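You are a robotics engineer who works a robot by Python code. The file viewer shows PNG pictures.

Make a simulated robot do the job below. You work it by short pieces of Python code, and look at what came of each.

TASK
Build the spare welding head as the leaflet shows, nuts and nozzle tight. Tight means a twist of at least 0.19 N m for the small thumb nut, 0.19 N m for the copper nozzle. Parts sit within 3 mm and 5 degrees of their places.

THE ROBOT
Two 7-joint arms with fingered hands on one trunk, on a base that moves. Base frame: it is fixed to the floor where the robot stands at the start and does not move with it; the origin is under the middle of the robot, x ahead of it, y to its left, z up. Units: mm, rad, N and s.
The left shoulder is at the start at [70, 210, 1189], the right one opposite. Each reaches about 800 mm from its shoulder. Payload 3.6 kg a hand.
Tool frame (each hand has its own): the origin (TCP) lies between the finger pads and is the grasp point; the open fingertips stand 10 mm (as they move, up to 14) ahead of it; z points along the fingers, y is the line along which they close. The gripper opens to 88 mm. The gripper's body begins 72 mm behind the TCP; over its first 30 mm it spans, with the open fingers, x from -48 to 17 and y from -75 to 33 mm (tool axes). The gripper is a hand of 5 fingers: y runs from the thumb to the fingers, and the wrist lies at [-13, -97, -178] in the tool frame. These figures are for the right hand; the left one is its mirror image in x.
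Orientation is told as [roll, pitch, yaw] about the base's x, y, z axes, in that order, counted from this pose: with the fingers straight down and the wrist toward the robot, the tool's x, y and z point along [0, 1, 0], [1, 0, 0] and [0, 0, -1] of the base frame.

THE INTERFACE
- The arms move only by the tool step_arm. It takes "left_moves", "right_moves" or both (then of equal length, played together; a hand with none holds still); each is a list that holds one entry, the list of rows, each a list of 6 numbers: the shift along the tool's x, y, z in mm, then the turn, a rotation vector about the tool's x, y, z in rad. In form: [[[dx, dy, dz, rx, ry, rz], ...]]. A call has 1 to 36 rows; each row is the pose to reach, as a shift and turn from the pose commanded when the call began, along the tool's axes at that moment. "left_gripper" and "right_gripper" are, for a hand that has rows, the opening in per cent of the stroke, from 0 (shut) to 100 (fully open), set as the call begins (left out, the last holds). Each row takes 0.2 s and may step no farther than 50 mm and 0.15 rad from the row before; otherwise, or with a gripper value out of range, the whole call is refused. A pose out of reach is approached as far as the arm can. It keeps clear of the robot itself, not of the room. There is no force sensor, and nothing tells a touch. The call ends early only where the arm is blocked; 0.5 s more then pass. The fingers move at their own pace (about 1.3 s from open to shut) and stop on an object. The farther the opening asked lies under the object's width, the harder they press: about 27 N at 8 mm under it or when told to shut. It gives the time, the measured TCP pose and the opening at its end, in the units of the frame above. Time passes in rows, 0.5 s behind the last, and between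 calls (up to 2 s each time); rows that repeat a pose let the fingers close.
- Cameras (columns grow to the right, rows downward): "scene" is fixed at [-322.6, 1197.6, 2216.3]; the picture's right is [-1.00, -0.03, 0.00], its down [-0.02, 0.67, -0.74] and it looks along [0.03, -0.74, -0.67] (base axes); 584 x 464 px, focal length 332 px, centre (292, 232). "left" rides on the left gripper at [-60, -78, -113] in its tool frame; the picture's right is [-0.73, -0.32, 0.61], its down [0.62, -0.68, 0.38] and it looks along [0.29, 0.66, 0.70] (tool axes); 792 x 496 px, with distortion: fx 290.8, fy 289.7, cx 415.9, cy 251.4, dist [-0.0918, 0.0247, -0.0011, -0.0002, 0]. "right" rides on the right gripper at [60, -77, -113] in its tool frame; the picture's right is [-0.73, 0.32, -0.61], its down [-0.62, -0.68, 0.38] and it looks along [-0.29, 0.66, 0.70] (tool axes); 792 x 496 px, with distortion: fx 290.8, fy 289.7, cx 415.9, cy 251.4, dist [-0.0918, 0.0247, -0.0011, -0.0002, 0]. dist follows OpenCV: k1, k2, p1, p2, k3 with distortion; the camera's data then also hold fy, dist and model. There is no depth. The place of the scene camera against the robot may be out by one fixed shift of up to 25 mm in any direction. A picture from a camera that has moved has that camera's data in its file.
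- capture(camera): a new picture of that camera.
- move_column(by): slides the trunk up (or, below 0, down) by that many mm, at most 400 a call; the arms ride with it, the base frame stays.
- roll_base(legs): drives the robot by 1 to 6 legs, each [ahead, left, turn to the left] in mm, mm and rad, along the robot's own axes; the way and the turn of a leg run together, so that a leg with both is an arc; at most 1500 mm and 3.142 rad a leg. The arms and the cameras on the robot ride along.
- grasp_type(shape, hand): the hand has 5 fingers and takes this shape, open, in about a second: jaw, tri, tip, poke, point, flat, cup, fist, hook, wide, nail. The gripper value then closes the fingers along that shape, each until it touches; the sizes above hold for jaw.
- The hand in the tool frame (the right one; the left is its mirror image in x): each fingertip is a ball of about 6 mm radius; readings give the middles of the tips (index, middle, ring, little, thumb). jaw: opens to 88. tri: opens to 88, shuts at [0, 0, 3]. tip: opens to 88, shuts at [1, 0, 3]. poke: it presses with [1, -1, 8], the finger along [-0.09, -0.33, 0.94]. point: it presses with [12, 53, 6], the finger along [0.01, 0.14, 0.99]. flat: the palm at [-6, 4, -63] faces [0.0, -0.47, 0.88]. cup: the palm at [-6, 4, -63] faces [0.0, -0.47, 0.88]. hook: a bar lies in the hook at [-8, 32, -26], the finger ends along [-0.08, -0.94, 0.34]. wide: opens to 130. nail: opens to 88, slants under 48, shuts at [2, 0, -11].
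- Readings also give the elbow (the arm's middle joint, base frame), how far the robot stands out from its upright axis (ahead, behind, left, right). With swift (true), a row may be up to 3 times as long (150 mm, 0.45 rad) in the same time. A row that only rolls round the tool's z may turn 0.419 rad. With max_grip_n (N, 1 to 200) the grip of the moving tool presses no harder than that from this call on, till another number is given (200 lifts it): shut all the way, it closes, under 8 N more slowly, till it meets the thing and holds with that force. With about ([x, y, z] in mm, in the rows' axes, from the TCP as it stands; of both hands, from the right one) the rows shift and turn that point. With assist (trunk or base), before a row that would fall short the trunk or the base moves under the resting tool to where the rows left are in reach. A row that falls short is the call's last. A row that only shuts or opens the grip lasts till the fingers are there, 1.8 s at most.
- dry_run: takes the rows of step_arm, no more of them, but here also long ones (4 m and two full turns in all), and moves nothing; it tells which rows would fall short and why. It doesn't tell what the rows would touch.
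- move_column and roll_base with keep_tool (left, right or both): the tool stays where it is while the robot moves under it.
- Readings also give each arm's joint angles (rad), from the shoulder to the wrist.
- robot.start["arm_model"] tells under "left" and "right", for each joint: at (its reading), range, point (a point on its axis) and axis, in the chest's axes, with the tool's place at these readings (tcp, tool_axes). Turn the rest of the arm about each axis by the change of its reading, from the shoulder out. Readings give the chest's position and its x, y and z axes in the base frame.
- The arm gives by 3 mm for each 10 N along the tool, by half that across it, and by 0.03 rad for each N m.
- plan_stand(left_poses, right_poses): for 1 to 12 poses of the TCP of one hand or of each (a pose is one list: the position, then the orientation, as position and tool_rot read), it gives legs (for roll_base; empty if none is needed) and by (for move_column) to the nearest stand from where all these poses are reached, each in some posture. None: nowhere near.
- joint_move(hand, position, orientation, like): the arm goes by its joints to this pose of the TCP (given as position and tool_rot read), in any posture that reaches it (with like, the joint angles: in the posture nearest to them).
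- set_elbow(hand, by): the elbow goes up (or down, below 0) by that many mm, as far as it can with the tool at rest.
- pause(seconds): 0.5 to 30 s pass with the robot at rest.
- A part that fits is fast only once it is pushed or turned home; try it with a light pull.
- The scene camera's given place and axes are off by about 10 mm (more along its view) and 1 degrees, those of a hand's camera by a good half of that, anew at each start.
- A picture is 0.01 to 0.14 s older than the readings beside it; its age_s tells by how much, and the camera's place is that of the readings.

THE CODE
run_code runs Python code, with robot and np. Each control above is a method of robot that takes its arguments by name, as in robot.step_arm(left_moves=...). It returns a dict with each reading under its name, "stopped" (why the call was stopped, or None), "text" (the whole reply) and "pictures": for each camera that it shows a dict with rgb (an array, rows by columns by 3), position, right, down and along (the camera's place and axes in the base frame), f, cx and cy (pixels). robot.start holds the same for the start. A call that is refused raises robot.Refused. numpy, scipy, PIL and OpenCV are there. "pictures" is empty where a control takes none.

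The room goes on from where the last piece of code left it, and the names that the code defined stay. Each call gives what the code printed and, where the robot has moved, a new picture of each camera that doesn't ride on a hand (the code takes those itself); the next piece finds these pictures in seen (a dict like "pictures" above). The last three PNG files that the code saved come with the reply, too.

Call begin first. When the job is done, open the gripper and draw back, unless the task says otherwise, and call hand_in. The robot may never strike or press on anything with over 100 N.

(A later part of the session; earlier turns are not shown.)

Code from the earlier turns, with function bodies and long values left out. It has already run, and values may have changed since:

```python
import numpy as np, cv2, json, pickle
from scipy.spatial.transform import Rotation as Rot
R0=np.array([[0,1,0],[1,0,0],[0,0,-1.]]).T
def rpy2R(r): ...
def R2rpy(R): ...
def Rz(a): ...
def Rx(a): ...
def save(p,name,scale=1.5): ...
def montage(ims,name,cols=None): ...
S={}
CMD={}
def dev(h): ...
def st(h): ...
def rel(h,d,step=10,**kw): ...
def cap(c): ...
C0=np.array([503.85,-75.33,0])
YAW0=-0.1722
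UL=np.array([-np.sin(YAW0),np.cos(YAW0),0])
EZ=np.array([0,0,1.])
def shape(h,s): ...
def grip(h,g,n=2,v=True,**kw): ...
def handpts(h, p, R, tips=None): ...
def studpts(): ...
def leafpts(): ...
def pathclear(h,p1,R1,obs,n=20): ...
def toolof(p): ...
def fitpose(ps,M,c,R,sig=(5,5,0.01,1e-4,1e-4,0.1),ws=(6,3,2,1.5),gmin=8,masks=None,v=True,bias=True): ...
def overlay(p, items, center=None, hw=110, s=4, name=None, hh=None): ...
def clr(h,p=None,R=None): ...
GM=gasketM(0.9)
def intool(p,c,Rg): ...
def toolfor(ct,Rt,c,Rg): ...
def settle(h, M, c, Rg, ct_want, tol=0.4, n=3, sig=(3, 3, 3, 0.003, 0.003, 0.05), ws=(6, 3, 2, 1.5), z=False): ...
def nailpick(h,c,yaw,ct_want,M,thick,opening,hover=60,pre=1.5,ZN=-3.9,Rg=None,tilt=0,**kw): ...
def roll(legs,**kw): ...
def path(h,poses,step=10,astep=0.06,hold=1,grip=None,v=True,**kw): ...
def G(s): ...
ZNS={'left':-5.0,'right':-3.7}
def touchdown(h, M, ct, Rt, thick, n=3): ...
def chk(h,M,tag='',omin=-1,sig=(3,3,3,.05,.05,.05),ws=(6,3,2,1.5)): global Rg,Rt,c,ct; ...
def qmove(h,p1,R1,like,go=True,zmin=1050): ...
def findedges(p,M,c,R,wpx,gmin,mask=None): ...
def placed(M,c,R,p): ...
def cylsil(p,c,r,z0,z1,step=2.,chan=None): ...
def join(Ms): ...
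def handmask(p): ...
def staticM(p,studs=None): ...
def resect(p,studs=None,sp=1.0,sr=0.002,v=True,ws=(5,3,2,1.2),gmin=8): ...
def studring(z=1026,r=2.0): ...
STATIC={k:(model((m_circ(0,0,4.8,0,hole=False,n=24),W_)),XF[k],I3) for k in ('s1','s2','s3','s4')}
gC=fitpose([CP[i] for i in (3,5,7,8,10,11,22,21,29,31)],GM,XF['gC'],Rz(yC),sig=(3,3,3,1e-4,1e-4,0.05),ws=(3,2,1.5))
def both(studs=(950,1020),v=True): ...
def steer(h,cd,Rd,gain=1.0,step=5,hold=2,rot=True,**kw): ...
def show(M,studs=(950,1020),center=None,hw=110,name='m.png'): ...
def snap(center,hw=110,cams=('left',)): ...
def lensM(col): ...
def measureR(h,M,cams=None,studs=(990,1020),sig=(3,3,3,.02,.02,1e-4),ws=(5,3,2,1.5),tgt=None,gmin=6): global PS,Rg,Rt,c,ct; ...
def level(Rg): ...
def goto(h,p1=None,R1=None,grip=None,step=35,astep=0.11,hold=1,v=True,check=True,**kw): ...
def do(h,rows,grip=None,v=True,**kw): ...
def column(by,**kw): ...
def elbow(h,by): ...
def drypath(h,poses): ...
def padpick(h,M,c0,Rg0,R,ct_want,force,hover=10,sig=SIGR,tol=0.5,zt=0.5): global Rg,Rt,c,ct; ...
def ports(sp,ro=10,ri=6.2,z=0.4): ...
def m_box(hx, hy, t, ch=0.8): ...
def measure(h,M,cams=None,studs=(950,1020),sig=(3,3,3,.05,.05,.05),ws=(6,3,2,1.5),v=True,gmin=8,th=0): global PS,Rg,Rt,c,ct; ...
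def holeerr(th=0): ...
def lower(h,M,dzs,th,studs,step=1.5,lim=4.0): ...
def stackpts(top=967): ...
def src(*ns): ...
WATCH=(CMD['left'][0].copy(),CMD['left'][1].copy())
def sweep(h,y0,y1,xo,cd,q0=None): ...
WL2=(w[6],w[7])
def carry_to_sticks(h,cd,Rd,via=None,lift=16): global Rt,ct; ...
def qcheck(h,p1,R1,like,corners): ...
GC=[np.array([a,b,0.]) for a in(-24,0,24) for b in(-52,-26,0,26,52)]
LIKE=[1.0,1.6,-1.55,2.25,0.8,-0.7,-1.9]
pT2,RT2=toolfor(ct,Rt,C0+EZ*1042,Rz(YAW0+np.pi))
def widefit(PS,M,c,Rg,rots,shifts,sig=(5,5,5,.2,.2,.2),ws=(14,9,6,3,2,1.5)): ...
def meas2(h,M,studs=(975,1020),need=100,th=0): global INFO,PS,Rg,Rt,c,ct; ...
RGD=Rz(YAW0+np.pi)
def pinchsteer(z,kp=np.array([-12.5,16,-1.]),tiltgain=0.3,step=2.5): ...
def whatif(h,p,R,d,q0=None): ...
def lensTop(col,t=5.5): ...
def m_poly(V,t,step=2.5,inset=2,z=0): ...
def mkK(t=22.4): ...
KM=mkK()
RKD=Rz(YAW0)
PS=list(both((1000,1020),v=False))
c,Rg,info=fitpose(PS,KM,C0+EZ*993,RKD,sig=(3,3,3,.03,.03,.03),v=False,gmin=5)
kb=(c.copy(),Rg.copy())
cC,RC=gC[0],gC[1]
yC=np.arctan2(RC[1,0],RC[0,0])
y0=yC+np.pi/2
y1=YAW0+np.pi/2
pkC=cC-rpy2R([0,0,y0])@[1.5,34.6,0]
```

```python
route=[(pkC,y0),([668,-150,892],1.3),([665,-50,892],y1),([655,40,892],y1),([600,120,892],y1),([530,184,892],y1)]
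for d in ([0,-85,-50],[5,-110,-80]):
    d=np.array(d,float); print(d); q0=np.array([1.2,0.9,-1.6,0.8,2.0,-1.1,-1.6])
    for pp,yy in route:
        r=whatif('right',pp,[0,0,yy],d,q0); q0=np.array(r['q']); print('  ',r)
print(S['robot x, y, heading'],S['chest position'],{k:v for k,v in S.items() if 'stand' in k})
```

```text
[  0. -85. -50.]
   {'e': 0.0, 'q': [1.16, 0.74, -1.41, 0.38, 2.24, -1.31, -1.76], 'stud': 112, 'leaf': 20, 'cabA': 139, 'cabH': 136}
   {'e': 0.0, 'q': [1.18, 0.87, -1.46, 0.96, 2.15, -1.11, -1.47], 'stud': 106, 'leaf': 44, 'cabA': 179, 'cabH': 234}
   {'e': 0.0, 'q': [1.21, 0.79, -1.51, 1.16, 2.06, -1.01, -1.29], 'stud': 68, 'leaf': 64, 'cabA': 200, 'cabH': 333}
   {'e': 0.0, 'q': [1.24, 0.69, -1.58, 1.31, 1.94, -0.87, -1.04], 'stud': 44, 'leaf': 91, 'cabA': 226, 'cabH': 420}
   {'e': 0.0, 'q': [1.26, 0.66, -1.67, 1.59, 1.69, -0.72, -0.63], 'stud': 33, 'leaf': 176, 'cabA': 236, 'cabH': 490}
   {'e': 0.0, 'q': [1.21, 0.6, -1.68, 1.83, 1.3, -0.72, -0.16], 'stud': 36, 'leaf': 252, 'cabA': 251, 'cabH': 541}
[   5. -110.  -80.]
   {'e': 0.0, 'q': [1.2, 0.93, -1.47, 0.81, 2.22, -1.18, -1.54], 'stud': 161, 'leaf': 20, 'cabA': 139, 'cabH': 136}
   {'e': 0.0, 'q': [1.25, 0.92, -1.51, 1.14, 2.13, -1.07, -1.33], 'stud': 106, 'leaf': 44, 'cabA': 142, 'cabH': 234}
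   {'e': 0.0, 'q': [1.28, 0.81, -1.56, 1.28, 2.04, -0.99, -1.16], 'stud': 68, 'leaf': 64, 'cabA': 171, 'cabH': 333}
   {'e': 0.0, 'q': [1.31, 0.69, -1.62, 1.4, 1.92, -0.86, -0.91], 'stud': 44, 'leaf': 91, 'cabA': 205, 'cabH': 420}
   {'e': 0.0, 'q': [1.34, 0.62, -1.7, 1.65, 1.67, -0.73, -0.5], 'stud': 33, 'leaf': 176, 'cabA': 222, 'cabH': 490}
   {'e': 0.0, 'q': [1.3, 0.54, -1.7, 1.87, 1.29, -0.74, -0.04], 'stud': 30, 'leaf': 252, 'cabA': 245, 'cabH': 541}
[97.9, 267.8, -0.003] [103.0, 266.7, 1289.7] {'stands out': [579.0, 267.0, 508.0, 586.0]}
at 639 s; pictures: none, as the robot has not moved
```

```python
goto('right',[650,-130,1075],[0,0,0.9],grip=35/0.88,max_grip_n=5); print(clr('right'))
column(-65,keep_tool='both'); print(clr('right'))
goto('right',[665,-200,1030],[0,0,1.0]); print(clr('right'))
roll([[2,-100,0]],keep_tool='both'); print(clr('right'),clr('left'))
goto('right',pkC+EZ*70,[0,0,y0]); print(clr('right'))
p=cap('right'); save(p,'r.png')
cC,RC,info=fitpose(p,GM,cC,RC,v=False); yC=np.arctan2(RC[1,0],RC[0,0]); y0=yC+np.pi/2; print(cC,yC,info)
```

```text
t=644 r p=[651.4, -129.1, 1074.9] r=[0.001, -0.003, 0.904] dev=[1.4, 0.9, -0.1] [3, -1, 4] open=36.2 q=[1.55, 1.2, -1.68, 1.32, 2.12, -1.02, -0.96] cab=261
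{'arm_stud': 179, 'hand_stud': 141, 'leaf': 148, 'other': 468, 'cab': 192}
chest [104.6, 265.3, 1230.7] None
left cmd-meas [-0.8  -0.18  0.1 ] [-0.43 -0.81  3.81] rms 0.48261537229328805
right cmd-meas [ 1.03 -1.31  0.77] [-0.12 -1.39 -7.08] rms 0.5377604531828019
{'arm_stud': 179, 'hand_stud': 142, 'leaf': 147, 'other': 469, 'cab': 189}
t=647 r p=[662.6, -200.0, 1029.1] r=[0.005, -0.002, 1.005] dev=[-2.4, 0.0, -0.9] [4, 3, 5] open=36.2 q=[1.53, 1.08, -1.58, 0.87, 2.21, -1.32, -1.31] cab=285
{'arm_stud': 186, 'hand_stud': 161, 'leaf': 103, 'other': 530, 'cab': 188}
base [100.3, 174.6, -0.003] None
left cmd-meas [ 1.44 -1.34  0.63] [4.23 1.21 3.44] rms 0.474003670863384
right cmd-meas [-0.5   0.01 -0.56] [-0.14 -4.49 -4.47] rms 0.49530636270647943
{'arm_stud': 188, 'hand_stud': 159, 'leaf': 105, 'other': 531, 'cab': 110} {'arm_stud': 505, 'hand_stud': 425, 'leaf': 403, 'other': 531, 'cab': 902}
t=652 r p=[668.3, -251.4, 946.9] r=[0.003, -0.001, 1.183] dev=[0.5, -1.0, 0.9] [2, 2, 6] open=36.2 q=[1.33, 0.97, -1.53, 0.84, 2.24, -1.25, -1.49] cab=211
{'arm_stud': 188, 'hand_stud': 182, 'leaf': 54, 'other': 579, 'cab': 136}
[ 680.18 -218.67  880.83] -0.39438911722626296 {'n': 209, 'inl': 200, 'med': 0.08, 'bias': -0.04}
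at 651 s; pictures: scene, r.png
```

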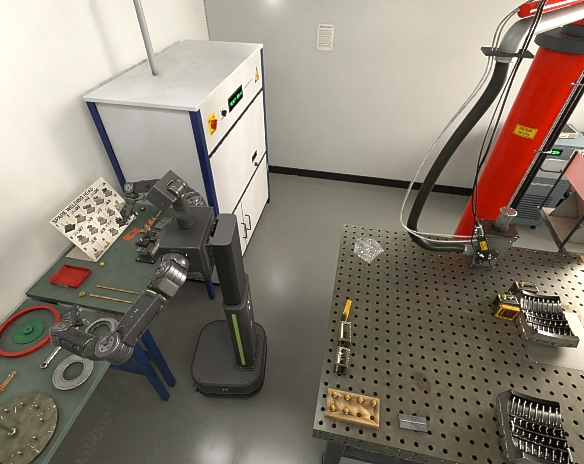

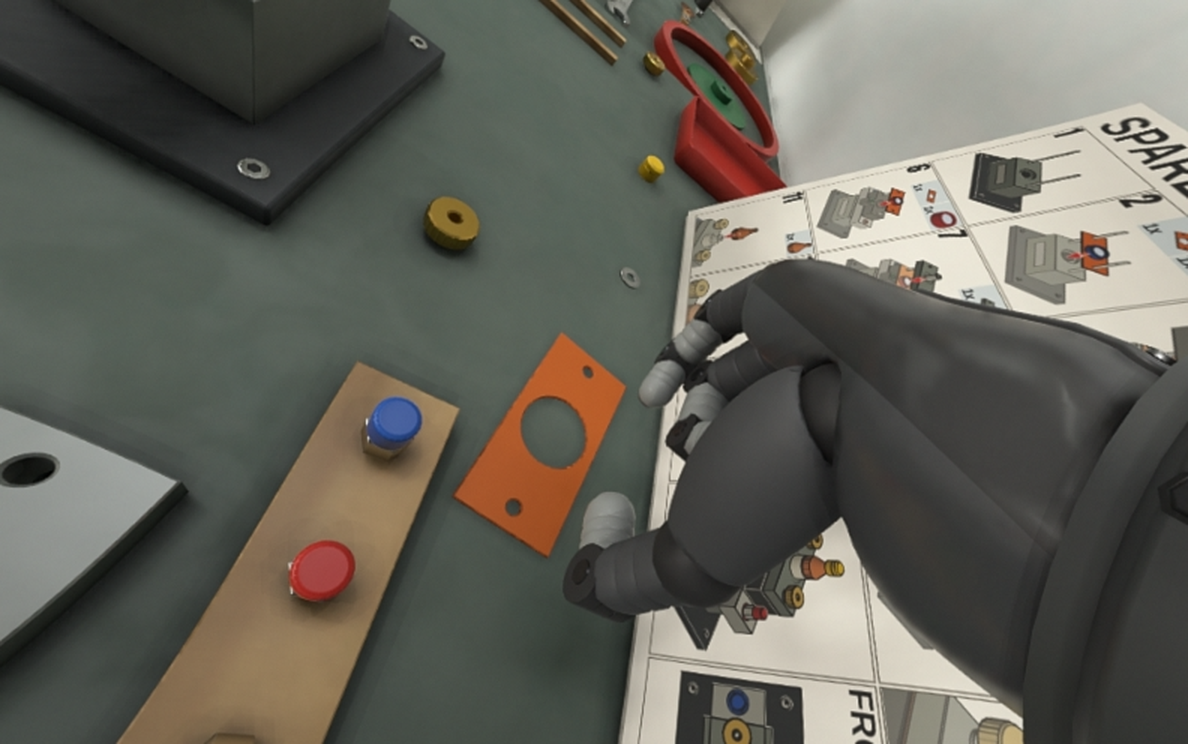

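```python
STATIC.pop('gC',None); PLUGPIC=[p]
p,ct,Rt=nailpick('right',cC,y0,[1.5,34.6],GM,0.9,35,hover=30,pre=1.2,ZN=ZNS['right'],Rg=RC,tilt=-0.012)
ct,Rt=touchdown('right',GM,ct,Rt,0.9)
p=cap('right'); PLUGPIC.append(p); t,R=toolof(p); overlay(p,[(GM,t+R@ct,R@Rt)],center=t,hw=90,s=5,name='m.png'); print(clr('right'))
cdC=G(-60)-15*UL
P0,Rc=CMD['right']; Rm=Rz(y1-y0)@Rc; zc=P0[2]+16
VIA=[(np.array([668,-150,zc]),Rz(0.12)@Rc,26),(np.array([662,40,zc]),Rm,32)]
pe=cdC-Rm@ct; pe[2]=zc
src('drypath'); 
try: print(drypath('right',[(P0+EZ*16,Rc)]+[v[:2] for v in VIA]+[(pe,Rm)]))
except Exception as e: print(e)
```

```text
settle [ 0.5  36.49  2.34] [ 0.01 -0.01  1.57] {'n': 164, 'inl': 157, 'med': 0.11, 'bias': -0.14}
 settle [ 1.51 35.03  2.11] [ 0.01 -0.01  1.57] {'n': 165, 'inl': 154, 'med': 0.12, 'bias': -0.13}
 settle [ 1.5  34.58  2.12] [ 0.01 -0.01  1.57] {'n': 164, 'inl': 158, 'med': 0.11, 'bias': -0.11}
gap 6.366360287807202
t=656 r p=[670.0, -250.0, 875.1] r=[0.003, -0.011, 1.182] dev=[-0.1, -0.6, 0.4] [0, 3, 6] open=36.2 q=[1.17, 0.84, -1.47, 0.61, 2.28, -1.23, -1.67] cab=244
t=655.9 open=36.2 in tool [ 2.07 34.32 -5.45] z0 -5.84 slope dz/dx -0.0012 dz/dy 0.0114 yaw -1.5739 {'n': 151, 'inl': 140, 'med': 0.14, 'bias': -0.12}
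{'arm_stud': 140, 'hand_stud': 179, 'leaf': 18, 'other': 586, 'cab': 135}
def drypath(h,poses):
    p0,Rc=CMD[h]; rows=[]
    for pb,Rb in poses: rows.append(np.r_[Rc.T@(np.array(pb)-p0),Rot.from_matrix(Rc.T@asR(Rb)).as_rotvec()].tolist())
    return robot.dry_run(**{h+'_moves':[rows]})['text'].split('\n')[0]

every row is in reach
at 656 s; pictures: scene, m.png
```

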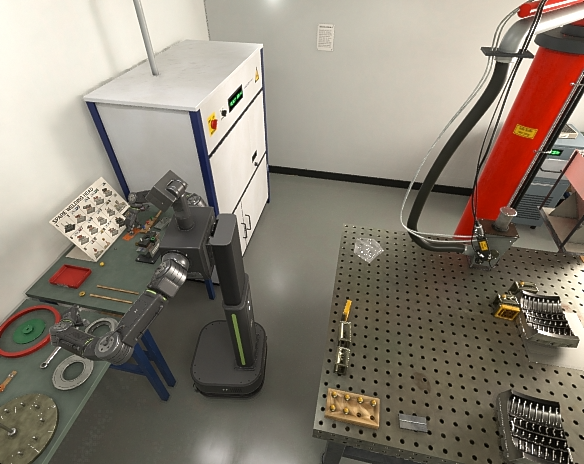

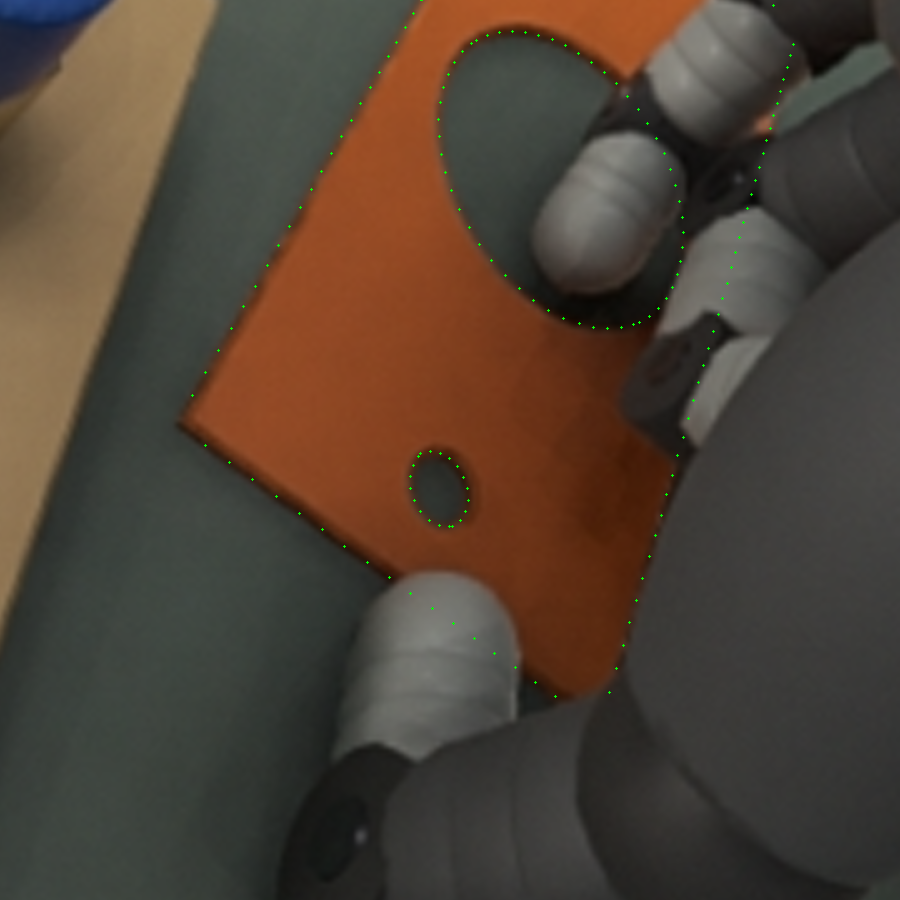

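```python
ok=carry_to_sticks('right',cdC,Rz(YAW0),via=VIA)
print(c,Rg[:,2],clr('right'))
if ok:
    dz=c[2]-(889.2+1.5); print('dz',dz)
    rel('right',[0,0,-max(0,min(dz,8))],step=3,hold=1,v=False); chk('right',GM,'down')
    grip('right',37/0.88,n=2); rel('right',[0,0,20],step=8,v=False)
p=cap('right'); save(p,'r.png'); save(cap('left'),'l.png')
```

```text
open 28.4 [[0.5, 19.6, -11.2], [-7.2, -3.0, -43.2], [-21.0, -5.6, -49.2], [-29.8, -5.8, -53.5], [0.9, -22.2, -10.6]] dev [-0.1 -0.7  0.6]
lift5 t=657.9 open=27.8 [ 0.49 35.84 -3.36] [-0.027, -0.057, 1.601] {'n': 152, 'inl': 125, 'med': 0.13, 'bias': -0.04} 
turn 0.25256093787463607 [528.94 183.   890.7 ]
there t=663.4 open=28.1 [ 0.4  35.21 -3.42] [-0.039, -0.092, 1.606] {'n': 155, 'inl': 124, 'med': 0.14, 'bias': 0.03} 
[530.73 215.53 895.8 ] [-0.07  0.03  1.  ] {'arm_stud': 47, 'hand_stud': 65, 'leaf': 252, 'other': 180, 'cab': 265}
dz 5.096538368171423
down t=664.2 open=28.0 [ 0.37 35.28 -3.77] [-0.022, -0.067, 1.606] {'n': 150, 'inl': 127, 'med': 0.17, 'bias': -0.04} 
open 36.6 [[0.6, 23.8, -10.1], [-6.9, -2.9, -39.9], [-21.2, -6.3, -46.5], [-30.3, -7.5, -52.9], [0.8, -24.6, -10.8]] dev [-2.   1.  -1.1]
at 667 s; pictures: scene, r.png, l.png
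```

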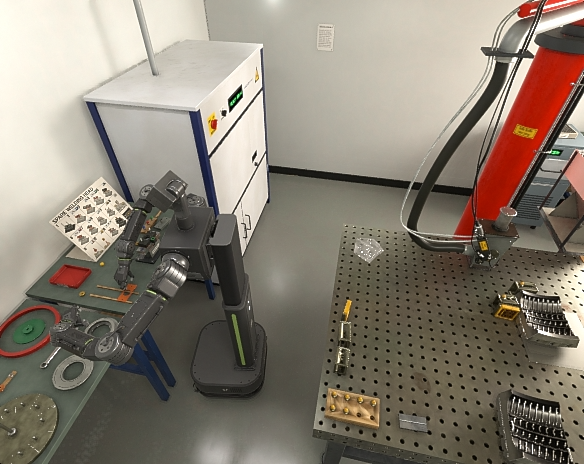

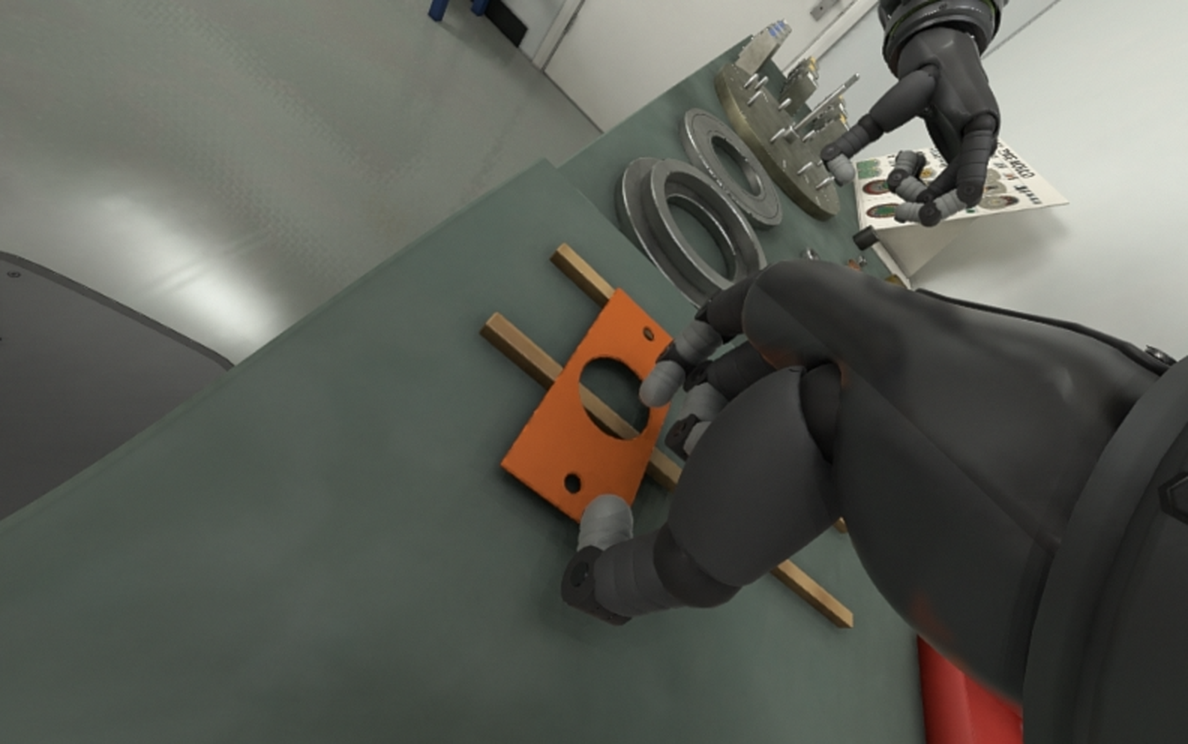

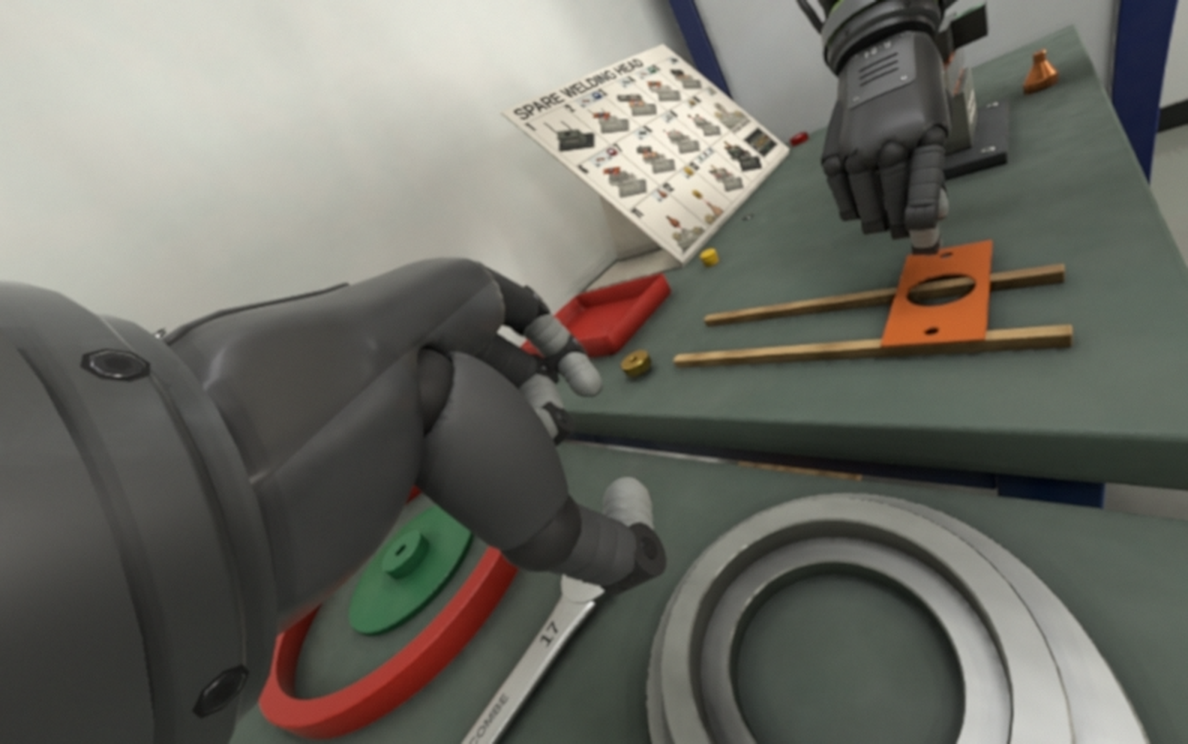

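```python
rel('right',[0,0,45],step=20,v=False)
roll([[0,103,0]],keep_tool='both'); column(105,keep_tool='both'); print(st('right'),clr('right'))
p=cap('right'); cS,RS,info=fitpose(p,GM,np.r_[cdC[:2],889.5],Rz(YAW0),sig=(5,5,1,.003,.003,.1),ws=(9,6,3,2,1.5),v=False); yS=np.arctan2(RS[1,0],RS[0,0]); print(cS,yS,info,(cS-G(-60))@UL)
shape('right','tri')
Rtri=rpy2R([0,0,yS]); ctw=np.array([-18,-0.3,2.0]); pk=cS-Rtri@ctw; print((pk-G(-60))@UL)
goto('right',pk+EZ*50,Rtri,grip=56/0.88,astep=0.12,max_grip_n=6); print(clr('right'))
goto('right',pk+EZ*10,step=15,hold=2,v=False)
p,ct,Rt=settle('right',GM,cS,RS,ctw,sig=(3,3,1,.003,.003,.05))
rel('right',[0,0,-(ct[2]-ctw[2])],step=4,hold=2)
p,ct,Rt=settle('right',GM,cS,RS,ctw,sig=(3,3,2,.003,.003,.05),tol=0.7,n=2,z=True)
t,R=toolof(p); overlay(p,[(GM,t+R@ct,R@Rt)],center=t,hw=110,s=4,name='m.png')
```

```text
base [102.9, 273.9, -0.004] None
left cmd-meas [ 0.54 -0.63 -0.39] [-1.96 -0.06  3.15] rms 0.4941537299373984
right cmd-meas [ 0.55  1.61 -0.16] [-0.63 -0.63  2.02] rms 0.44451705708424294
chest [106.4, 272.1, 1336.1] None
left cmd-meas [0.14 0.17 1.41] [ 0.74 -0.35  3.92] rms 0.4941537299373974
right cmd-meas [0.05 1.21 0.04] [-0.63 -0.63  2.02] rms 0.4445170570842447
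t=674 r p=[527.3, 180.0, 951.1] r=[0.003, -0.015, 1.436] dev=[-0.1, -1.2, -0.0] [1, 1, -2] open=36.6 q=[1.38, 0.79, -2.02, 1.83, 1.65, -0.44, -0.58] cab=356 {'arm_stud': 96, 'hand_stud': 94, 'leaf': 279, 'other': 174, 'cab': 288}
[529.53 214.53 889.52] -0.16971659226976243 {'n': 209, 'inl': 201, 'med': 0.08, 'bias': 0.06} -19.59684495624185
-1.5961554404856402
t=678 r p=[531.8, 231.4, 941.1] r=[0.003, -0.002, -0.169] dev=[-1.1, -0.8, -0.4] [3, -2, 1] open=56.3 q=[1.35, 0.35, -2.1, 1.96, 0.5, -1.42, 2.13] cab=479
{'arm_stud': 168, 'hand_stud': 214, 'leaf': 291, 'other': 145, 'cab': 413}
 settle [-18.05   0.07  11.94] [-0. -0. -0.] {'n': 122, 'inl': 119, 'med': 0.09, 'bias': 0.18}
t=680 r p=[531.5, 233.0, 891.0] r=[0.001, 0.0, -0.174] dev=[-1.4, 0.8, -0.6] [1, 0, -4] open=56.3 q=[1.3, 0.28, -2.21, 1.82, 0.45, -1.32, 2.22] cab=502
 settle [-17.53  -0.3    2.44] [ 0. -0. -0.] {'n': 119, 'inl': 116, 'med': 0.1, 'bias': 0.22}
at 681 s; pictures: scene, m.png
```

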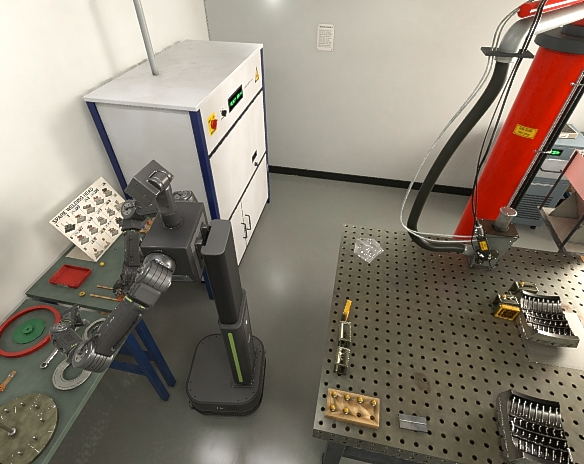

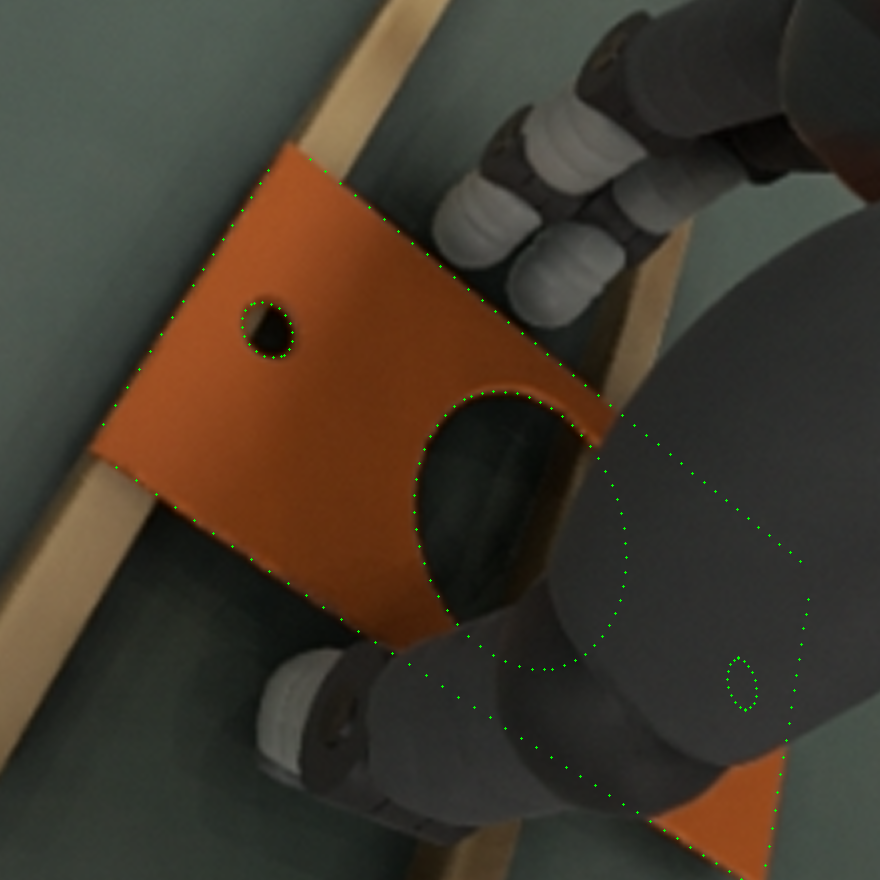

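```python
rel('right',[0,0,-0.8],step=2,hold=1,v=False)
p,ct,Rt=settle('right',GM,cS,RS,ctw,sig=(3,3,2,.003,.003,.05),n=1)
grip('right',0,n=3,max_grip_n=6)
rel('right',[0,0,5],step=3,hold=3); rel('right',[0,0,12],step=4,hold=2)
p=cap('right'); t,R=toolof(p)
best=None
for ax in (-1.0,-1.14,-1.3):
  for sk in (-0.2,0,0.2):
        Rt0=Rx(ax)@R0.T@Rz(sk); ct0=np.array([-17,10,-8])
        try: c1,R1,info=fitpose(p,GM,t+R@ct0,R@Rt0,sig=(5,5,5,.2,.2,.2),ws=(14,9,6,3,2,1.5),v=False)
        except Exception as e: continue
        if best is None or info['inl']>best[2]['inl']: best=(c1,R1,info)
c,Rg,info=best; ct,Rt=intool(p,c,Rg); print(ct,Rot.from_matrix(Rt@R0).as_rotvec(),info,S['right_opening'],S['right_fingertips'])
print([np.round(Rt.T@(np.array(f)-ct),1) for f in S['right_fingertips']])
pl=cap('left')
montage([overlay(p,[(GM,c,Rg)],center=c,hw=100,s=4.5),overlay(pl,[(GM,c,Rg)],center=c,hw=75,s=6)],'m.png')
```

```text
settle [-17.62  -0.24   2.16] [ 0. -0. -0.] {'n': 118, 'inl': 115, 'med': 0.1, 'bias': 0.22}
open 34.4 [[6.4, 24.4, 2.7], [-6.5, 19.3, 1.7], [-20.1, -5.5, -50.4], [-30.2, -6.7, -55.8], [-0.1, -24.4, 1.1]] dev [ 0.3 -0.3 -0.2]
t=684 r p=[532.8, 233.0, 895.3] r=[0.001, 0.0, -0.174] dev=[-0.1, 0.8, -0.5] [1, 0, -4] open=14.4 q=[1.3, 0.28, -2.2, 1.83, 0.46, -1.33, 2.21] cab=501
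t=686 r p=[533.4, 232.1, 907.6] r=[0.002, 0.0, -0.174] dev=[0.5, -0.1, -0.2] [2, 0, -4] open=7.5 q=[1.32, 0.3, -2.18, 1.87, 0.47, -1.35, 2.2] cab=498
[-16.69  12.74 -10.02] [-1.1   0.23 -0.25] {'n': 79, 'inl': 75, 'med': 0.09, 'bias': 0.12} 7.5 [[6.2, 6.7, 2.4], [-7.8, 7.9, 2.5], [-21.0, -5.7, -53.2], [-30.6, -6.2, -57.4], [-0.1, -6.4, 0.7]]
[array([-11.9,  22.8,  -7.2]), array([-12.6,   9.2,  -4. ]), array([30.6,  4.3, 35.6]), array([33.4, -4.4, 40.8]), array([-16.5,  21. ,   6.6])]
at 686 s; pictures: scene, m.png
```

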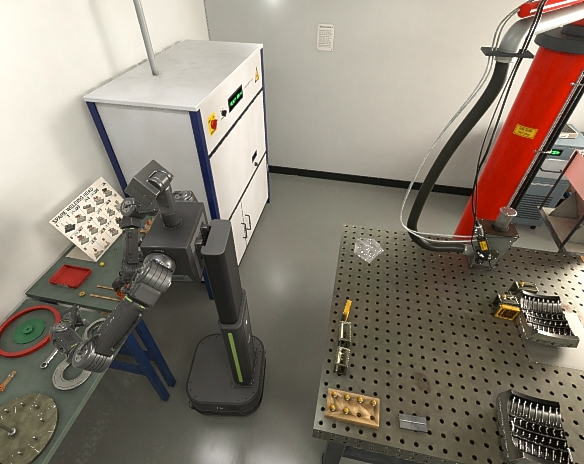

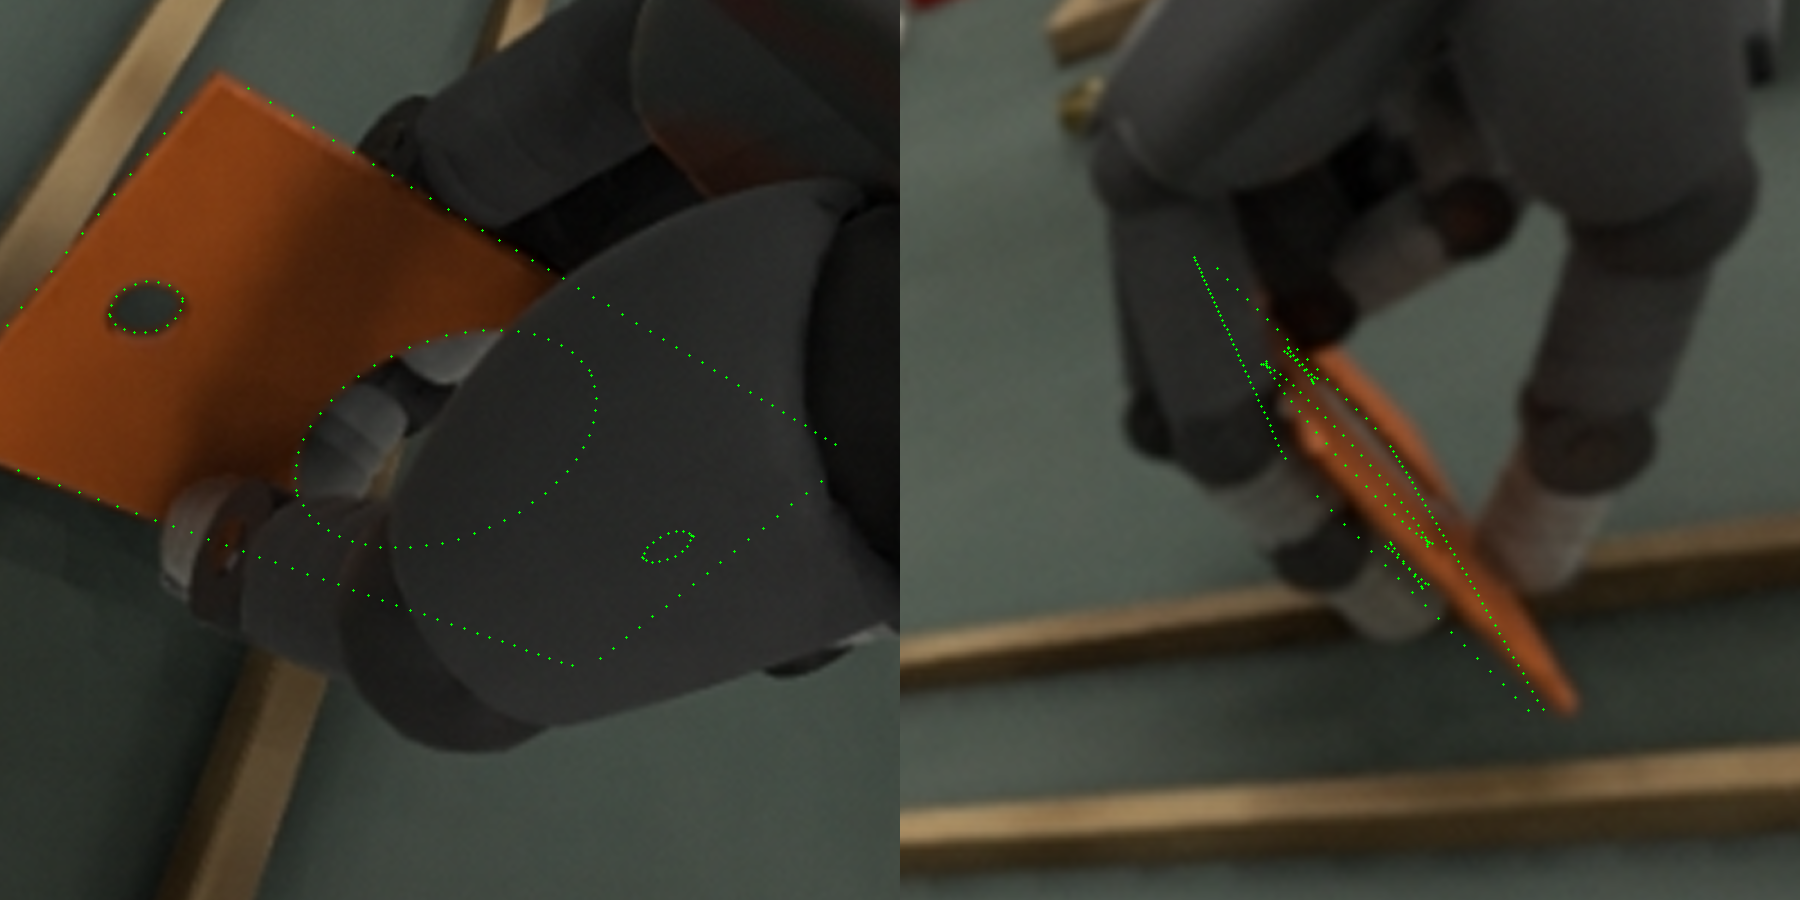

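```python
path('right',[(CMD['right'][0]+[0,-20,80],None,35),([560,130,1090],None,40)],hold=0); chk('right',GM,'up')
pT,RT=toolfor(ct,Rt,C0+EZ*1095,RGD); print(pT,R2rpy(RT))
cl=qcheck('right',pT,RT,LIKE,GC); print(cl); assert cl[0]>15
qmove('right',pT,RT,LIKE,zmin=1045)
chk('right',GM,'over'); print(clr('right'))
path('left',[(CMD['left'][0]+[0,-40,55],None,45),(WATCH[0]+EZ*10,WATCH[1],48)],astep=0.12,hold=0,v=False)
okk=chk('right',GM,'')
pT2,RT2=toolfor(ct,Rt,C0+EZ*1042,RGD)
if okk:
    goto('right',pT2,RT2,step=20,astep=0.05,hold=2,v=False)
meas2('right',GM,studs=(998,1020)); show(GM); print(clr('right'))
print([np.round(Rt.T@(np.array(f)-ct),1) for f in S['right_fingertips']])
```

```text
t=688 r p=[560.3, 129.4, 1087.8] r=[0.002, 0.002, -0.174] dev=[0.3, -0.6, -2.2] [2, 2, -4] open=4.8 q=[1.93, 0.7, -2.23, 2.28, 0.83, -1.24, 1.96] cab=376
up t=688.1 open=4.8 [-16.88  11.72  -8.39] [-1.128, 0.23, -0.217] {'n': 79, 'inl': 78, 'med': 0.05, 'bias': 0.16} 
[ 511.98  -95.91 1096.8 ] [-0.62  1.04  2.36]
(20, 1041)
rows 32 lowest 1043 q1 [ 1.07  1.76 -1.44  2.36  1.1  -0.74 -2.05] xy range [ 511.98  -95.91 1057.27] [ 554.34  127.41 1096.8 ]
Traceback (most recent call last):
  File "code154", line 4, in <module>
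    qmove('right',pT,RT,LIKE,zmin=1045)
    ~~~~~^^^^^^^^^^^^^^^^^^^^^^^^^^^^^^
  File "code61", line 19, in qmove
    assert lo>zmin
           ^^^^^^^
AssertionError
at 688 s; pictures: scene
```

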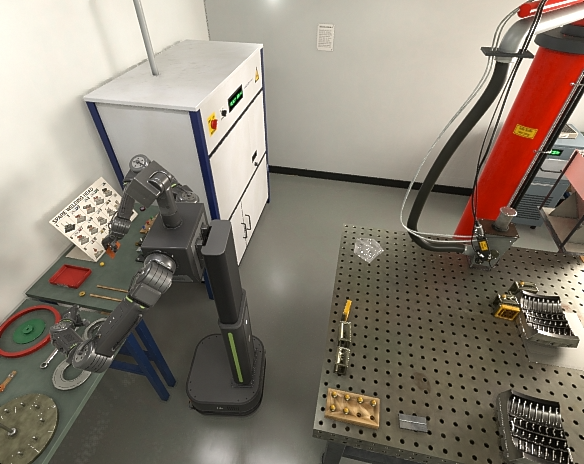

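```python
pT,RT=toolfor(ct,Rt,C0+EZ*1112,RGD)
qmove('right',pT,RT,LIKE,zmin=1045)
chk('right',GM,'over'); print(clr('right'))
path('left',[(CMD['left'][0]+[0,-40,55],None,45),(WATCH[0]+EZ*10,WATCH[1],48)],astep=0.12,hold=0,v=False)
okk=chk('right',GM,'')
pT2,RT2=toolfor(ct,Rt,C0+EZ*1044,RGD)
if okk:
    goto('right',pT2,RT2,step=20,astep=0.05,hold=2,v=False)
meas2('right',GM,studs=(998,1020)); show(GM); print(clr('right'))
print([np.round(Rt.T@(np.array(f)-ct),1) for f in S['right_fingertips']])
```

```text
rows 32 lowest 1052 q1 [ 1.1   1.78 -1.4   2.38  1.17 -0.78 -2.08] xy range [ 511.98  -95.91 1065.9 ] [ 554.26  127.3  1113.8 ]
t=693 r p=[519.8, 36.3, 1066.8] r=[-0.384, 0.296, 1.123] dev=[0.2, -1.2, 0.7] [5, -2, -5] open=4.8 q=[1.8, 1.2, -2.15, 2.33, 0.98, -0.91, 0.03] cab=266
t=696 r p=[512.4, -95.2, 1112.3] r=[-0.611, 1.045, 2.363] dev=[0.4, 0.7, -1.5] [-2, 1, -4] open=4.8 q=[1.76, 1.79, -2.01, 2.38, 1.13, -0.91, -2.13] cab=208
over t=696.3 open=4.8 [-16.6   11.79  -7.93] [-1.102, 0.225, -0.191] {'n': 77, 'inl': 70, 'med': 0.07, 'bias': 0.15} 
{'arm_stud': 165, 'hand_stud': 64, 'leaf': 314, 'other': 455, 'cab': 137}
 t=698.7 open=4.7 [-16.55  11.73  -7.98] [-1.103, 0.227, -0.19] {'n': 77, 'inl': 71, 'med': 0.07, 'bias': 0.15} 
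t=700.8 o=3.8 L [  11.06   -3.78 1039.42] R [  -5.59    1.04 1043.68] up [0.071, 0.026] ct [-18.02  10.5   -3.  ] [-1.13  0.39 -0.02] {'n': 205, 'inl': 169, 'med': 0.17, 'bias': 0.05}
{'arm_stud': 106, 'hand_stud': 12, 'leaf': 281, 'other': 123, 'cab': 139}
[array([-11.4,  22.5,  -6. ]), array([-8.5, 10.5, -1.5]), array([38.2, 15. , 32.8]), array([44.9,  7. , 37.3]), array([-12.8,  19.8,   5.1])]
at 701 s; pictures: scene, m.png
```

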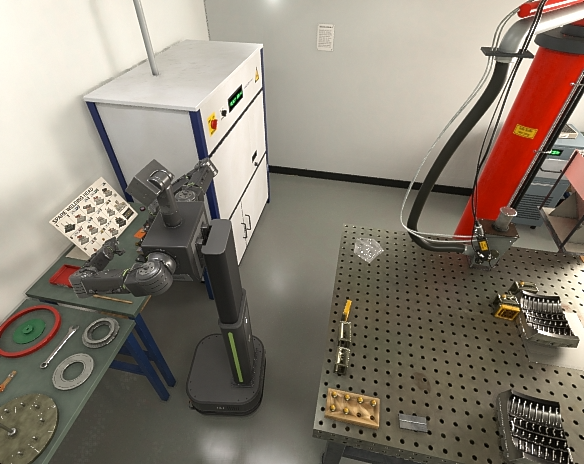

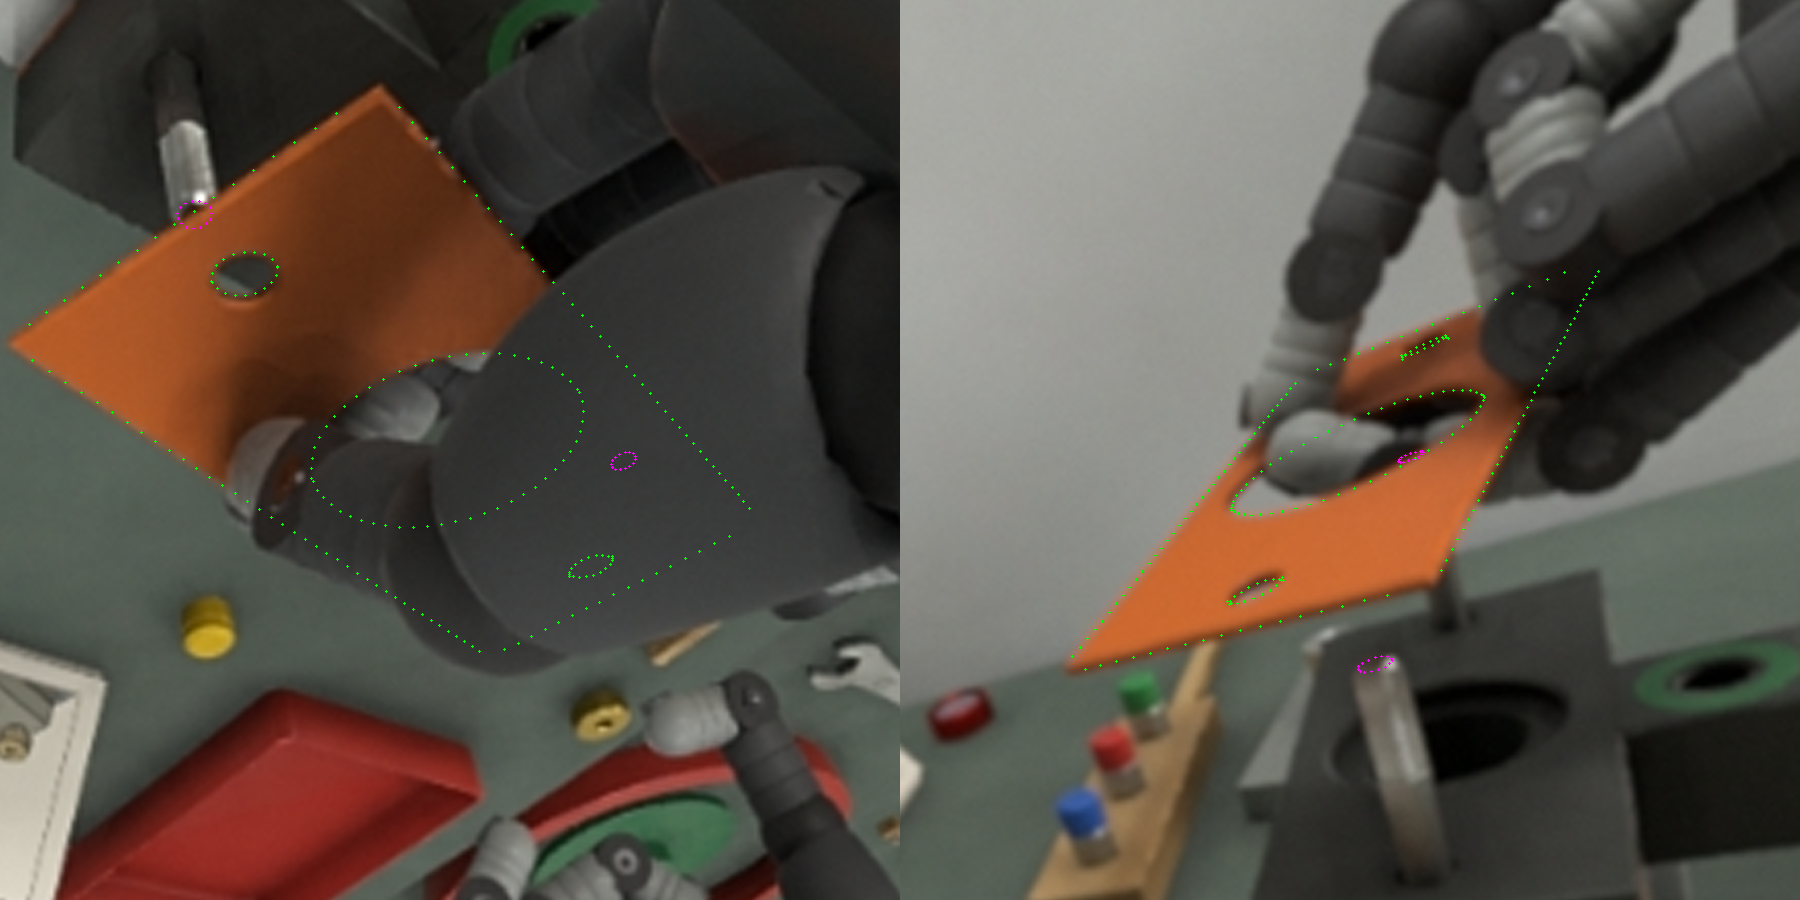

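```python
pp,RR=toolfor(ct,Rt,C0+EZ*1033,RGD); print(clr('right',pp,RR),R2rpy(RR))
P0,Rc=CMD['right']; dR=RGD@Rg.T
goto('right',C0+EZ*1034+dR@(P0-c),dR@Rc,step=5,astep=0.05,hold=2,v=False)
meas2('right',GM,studs=(998,1020)); show(GM); print(clr('right'))
print([np.round(Rt.T@(np.array(f)-ct),1) for f in S['right_fingertips']])
```

```text
{'arm_stud': 91, 'hand_stud': 8, 'leaf': 276, 'other': 129, 'cab': 138, 'ik': 0.0, 'q': [1.57, 1.72, -2.13, 2.19, 1.17, -0.52, -2.49]} [-0.7   1.07  2.52]
t=702.3 o=1.0 L [   3.53   -0.64 1033.74] R [   0.62   -0.05 1036.18] up [0.021, 0.025] ct [-18.26  10.42  -1.99] [-1.14  0.43 -0.01] {'n': 221, 'inl': 170, 'med': 0.21, 'bias': -0.01}
{'arm_stud': 95, 'hand_stud': 10, 'leaf': 276, 'other': 125, 'cab': 137}
[array([-11.8,  22.6,  -4.7]), array([-8.8, 10. , -0.2]), array([41.1, 18.2, 31.9]), array([45.4, 10.9, 36.6]), array([-12.5,  20.1,   4.9])]
at 702 s; pictures: scene, m.png
```

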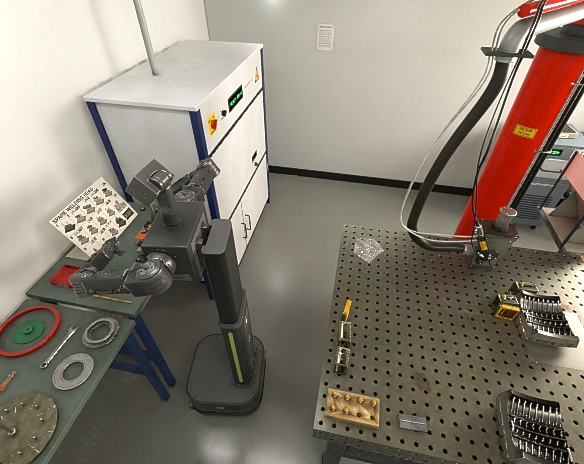

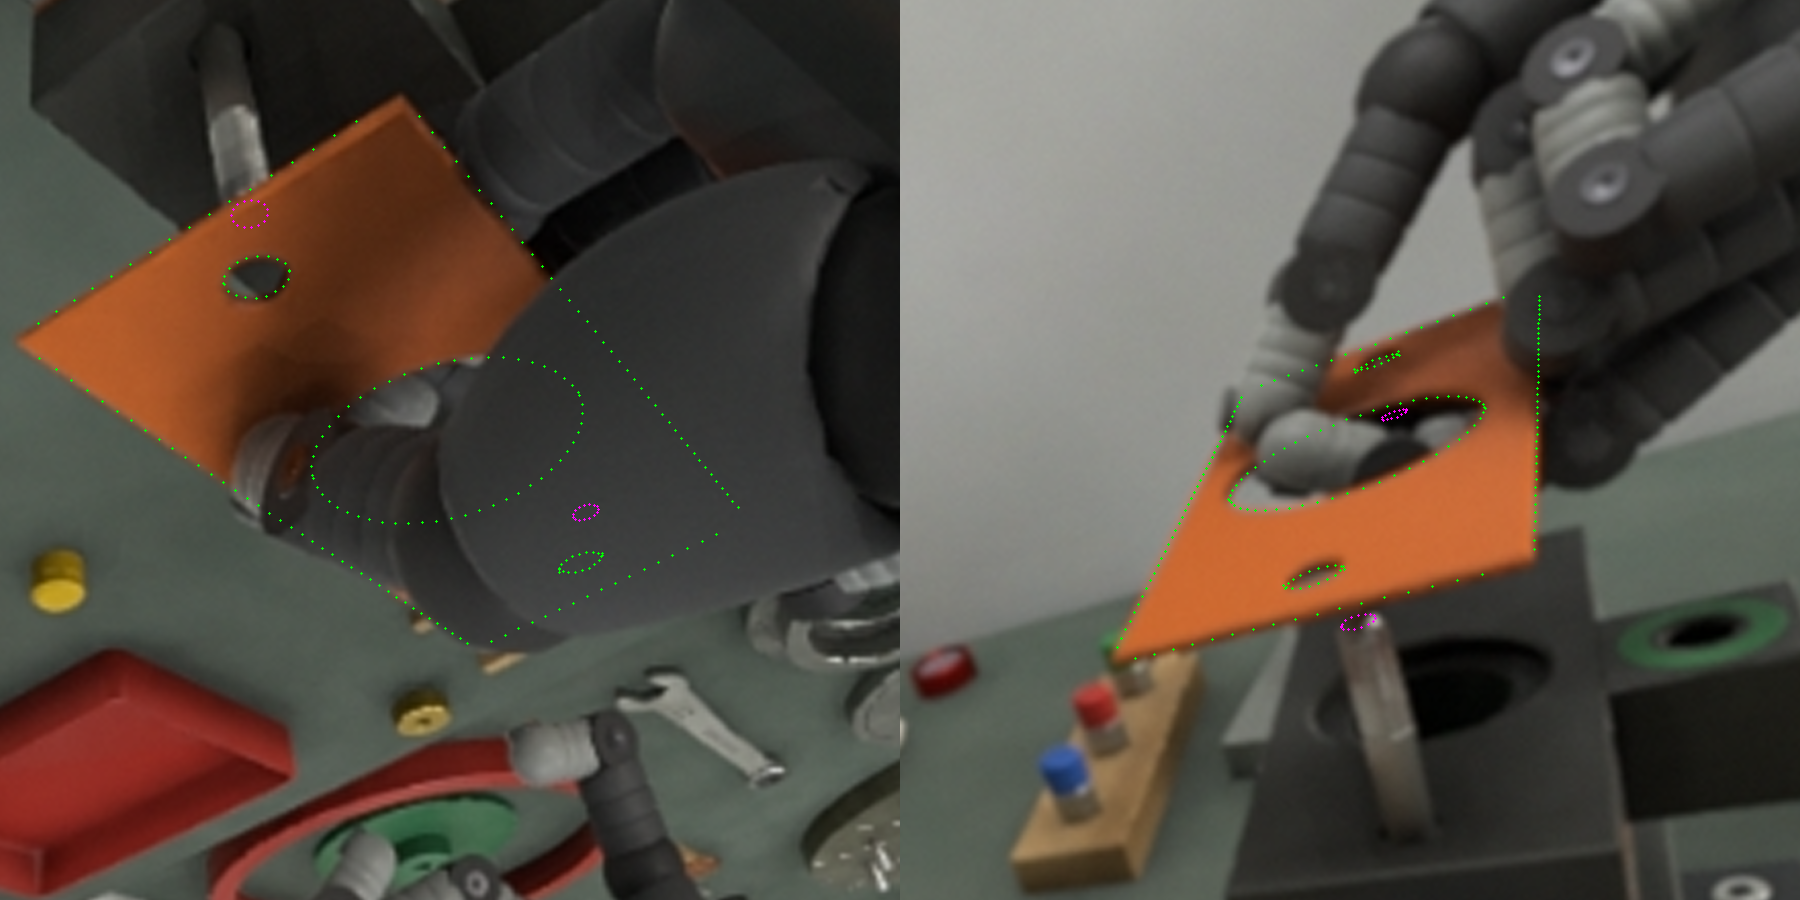

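```python
for k in range(4):
    steer('right',C0+EZ*1030,RGD,gain=1.0 if k<2 else 0.8,step=3)
    if not meas2('right',GM,studs=(998,1020)): break
    if holeerr()<0.9: break
if holeerr()<1.0 and INFO['inl']>100:
    steer('right',C0+EZ*1022,RGD,step=2.5); meas2('right',GM,studs=(998,1015))
show(GM); print(clr('right'),(lambda H:(H[0][:,2]-H[1]).min())(handpts('right',*CMD['right'])))
print([np.round(Rt.T@(np.array(f)-ct),1) for f in S['right_fingertips']])
```

```text
t=703.2 o=1.0 L [   0.47    0.73 1029.99] R [   0.62    0.71 1029.75] up [-0.005, -0.002] ct [-18.43  10.83  -1.71] [-1.13  0.43 -0.01] {'n': 221, 'inl': 184, 'med': 0.21, 'bias': 0.11}
t=703.9 o=1.0 L [  -0.57    0.44 1029.92] R [  -0.52    0.43 1029.83] up [0.003, -0.002] ct [-18.38  10.69  -1.81] [-1.13  0.43 -0.01] {'n': 217, 'inl': 179, 'med': 0.22, 'bias': 0.08}
t=705.4 o=1.0 L [  -0.39   -0.91 1022.19] R [   0.52   -1.06 1022.17] up [0.001, -0.0] ct [-18.37  10.37  -3.13] [-1.14  0.42 -0.02] {'n': 215, 'inl': 149, 'med': 0.25, 'bias': 0.12}
{'arm_stud': 84, 'hand_stud': 9, 'leaf': 271, 'other': 127, 'cab': 138} 995.9029060077249
[array([-12.5,  22.5,  -5.3]), array([-9.7,  9.9, -0.7]), array([40.3, 17.5, 31.4]), array([44.5, 10.1, 36.2]), array([-13.3,  20. ,   4.4])]
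at 705 s; pictures: scene, m.png
```

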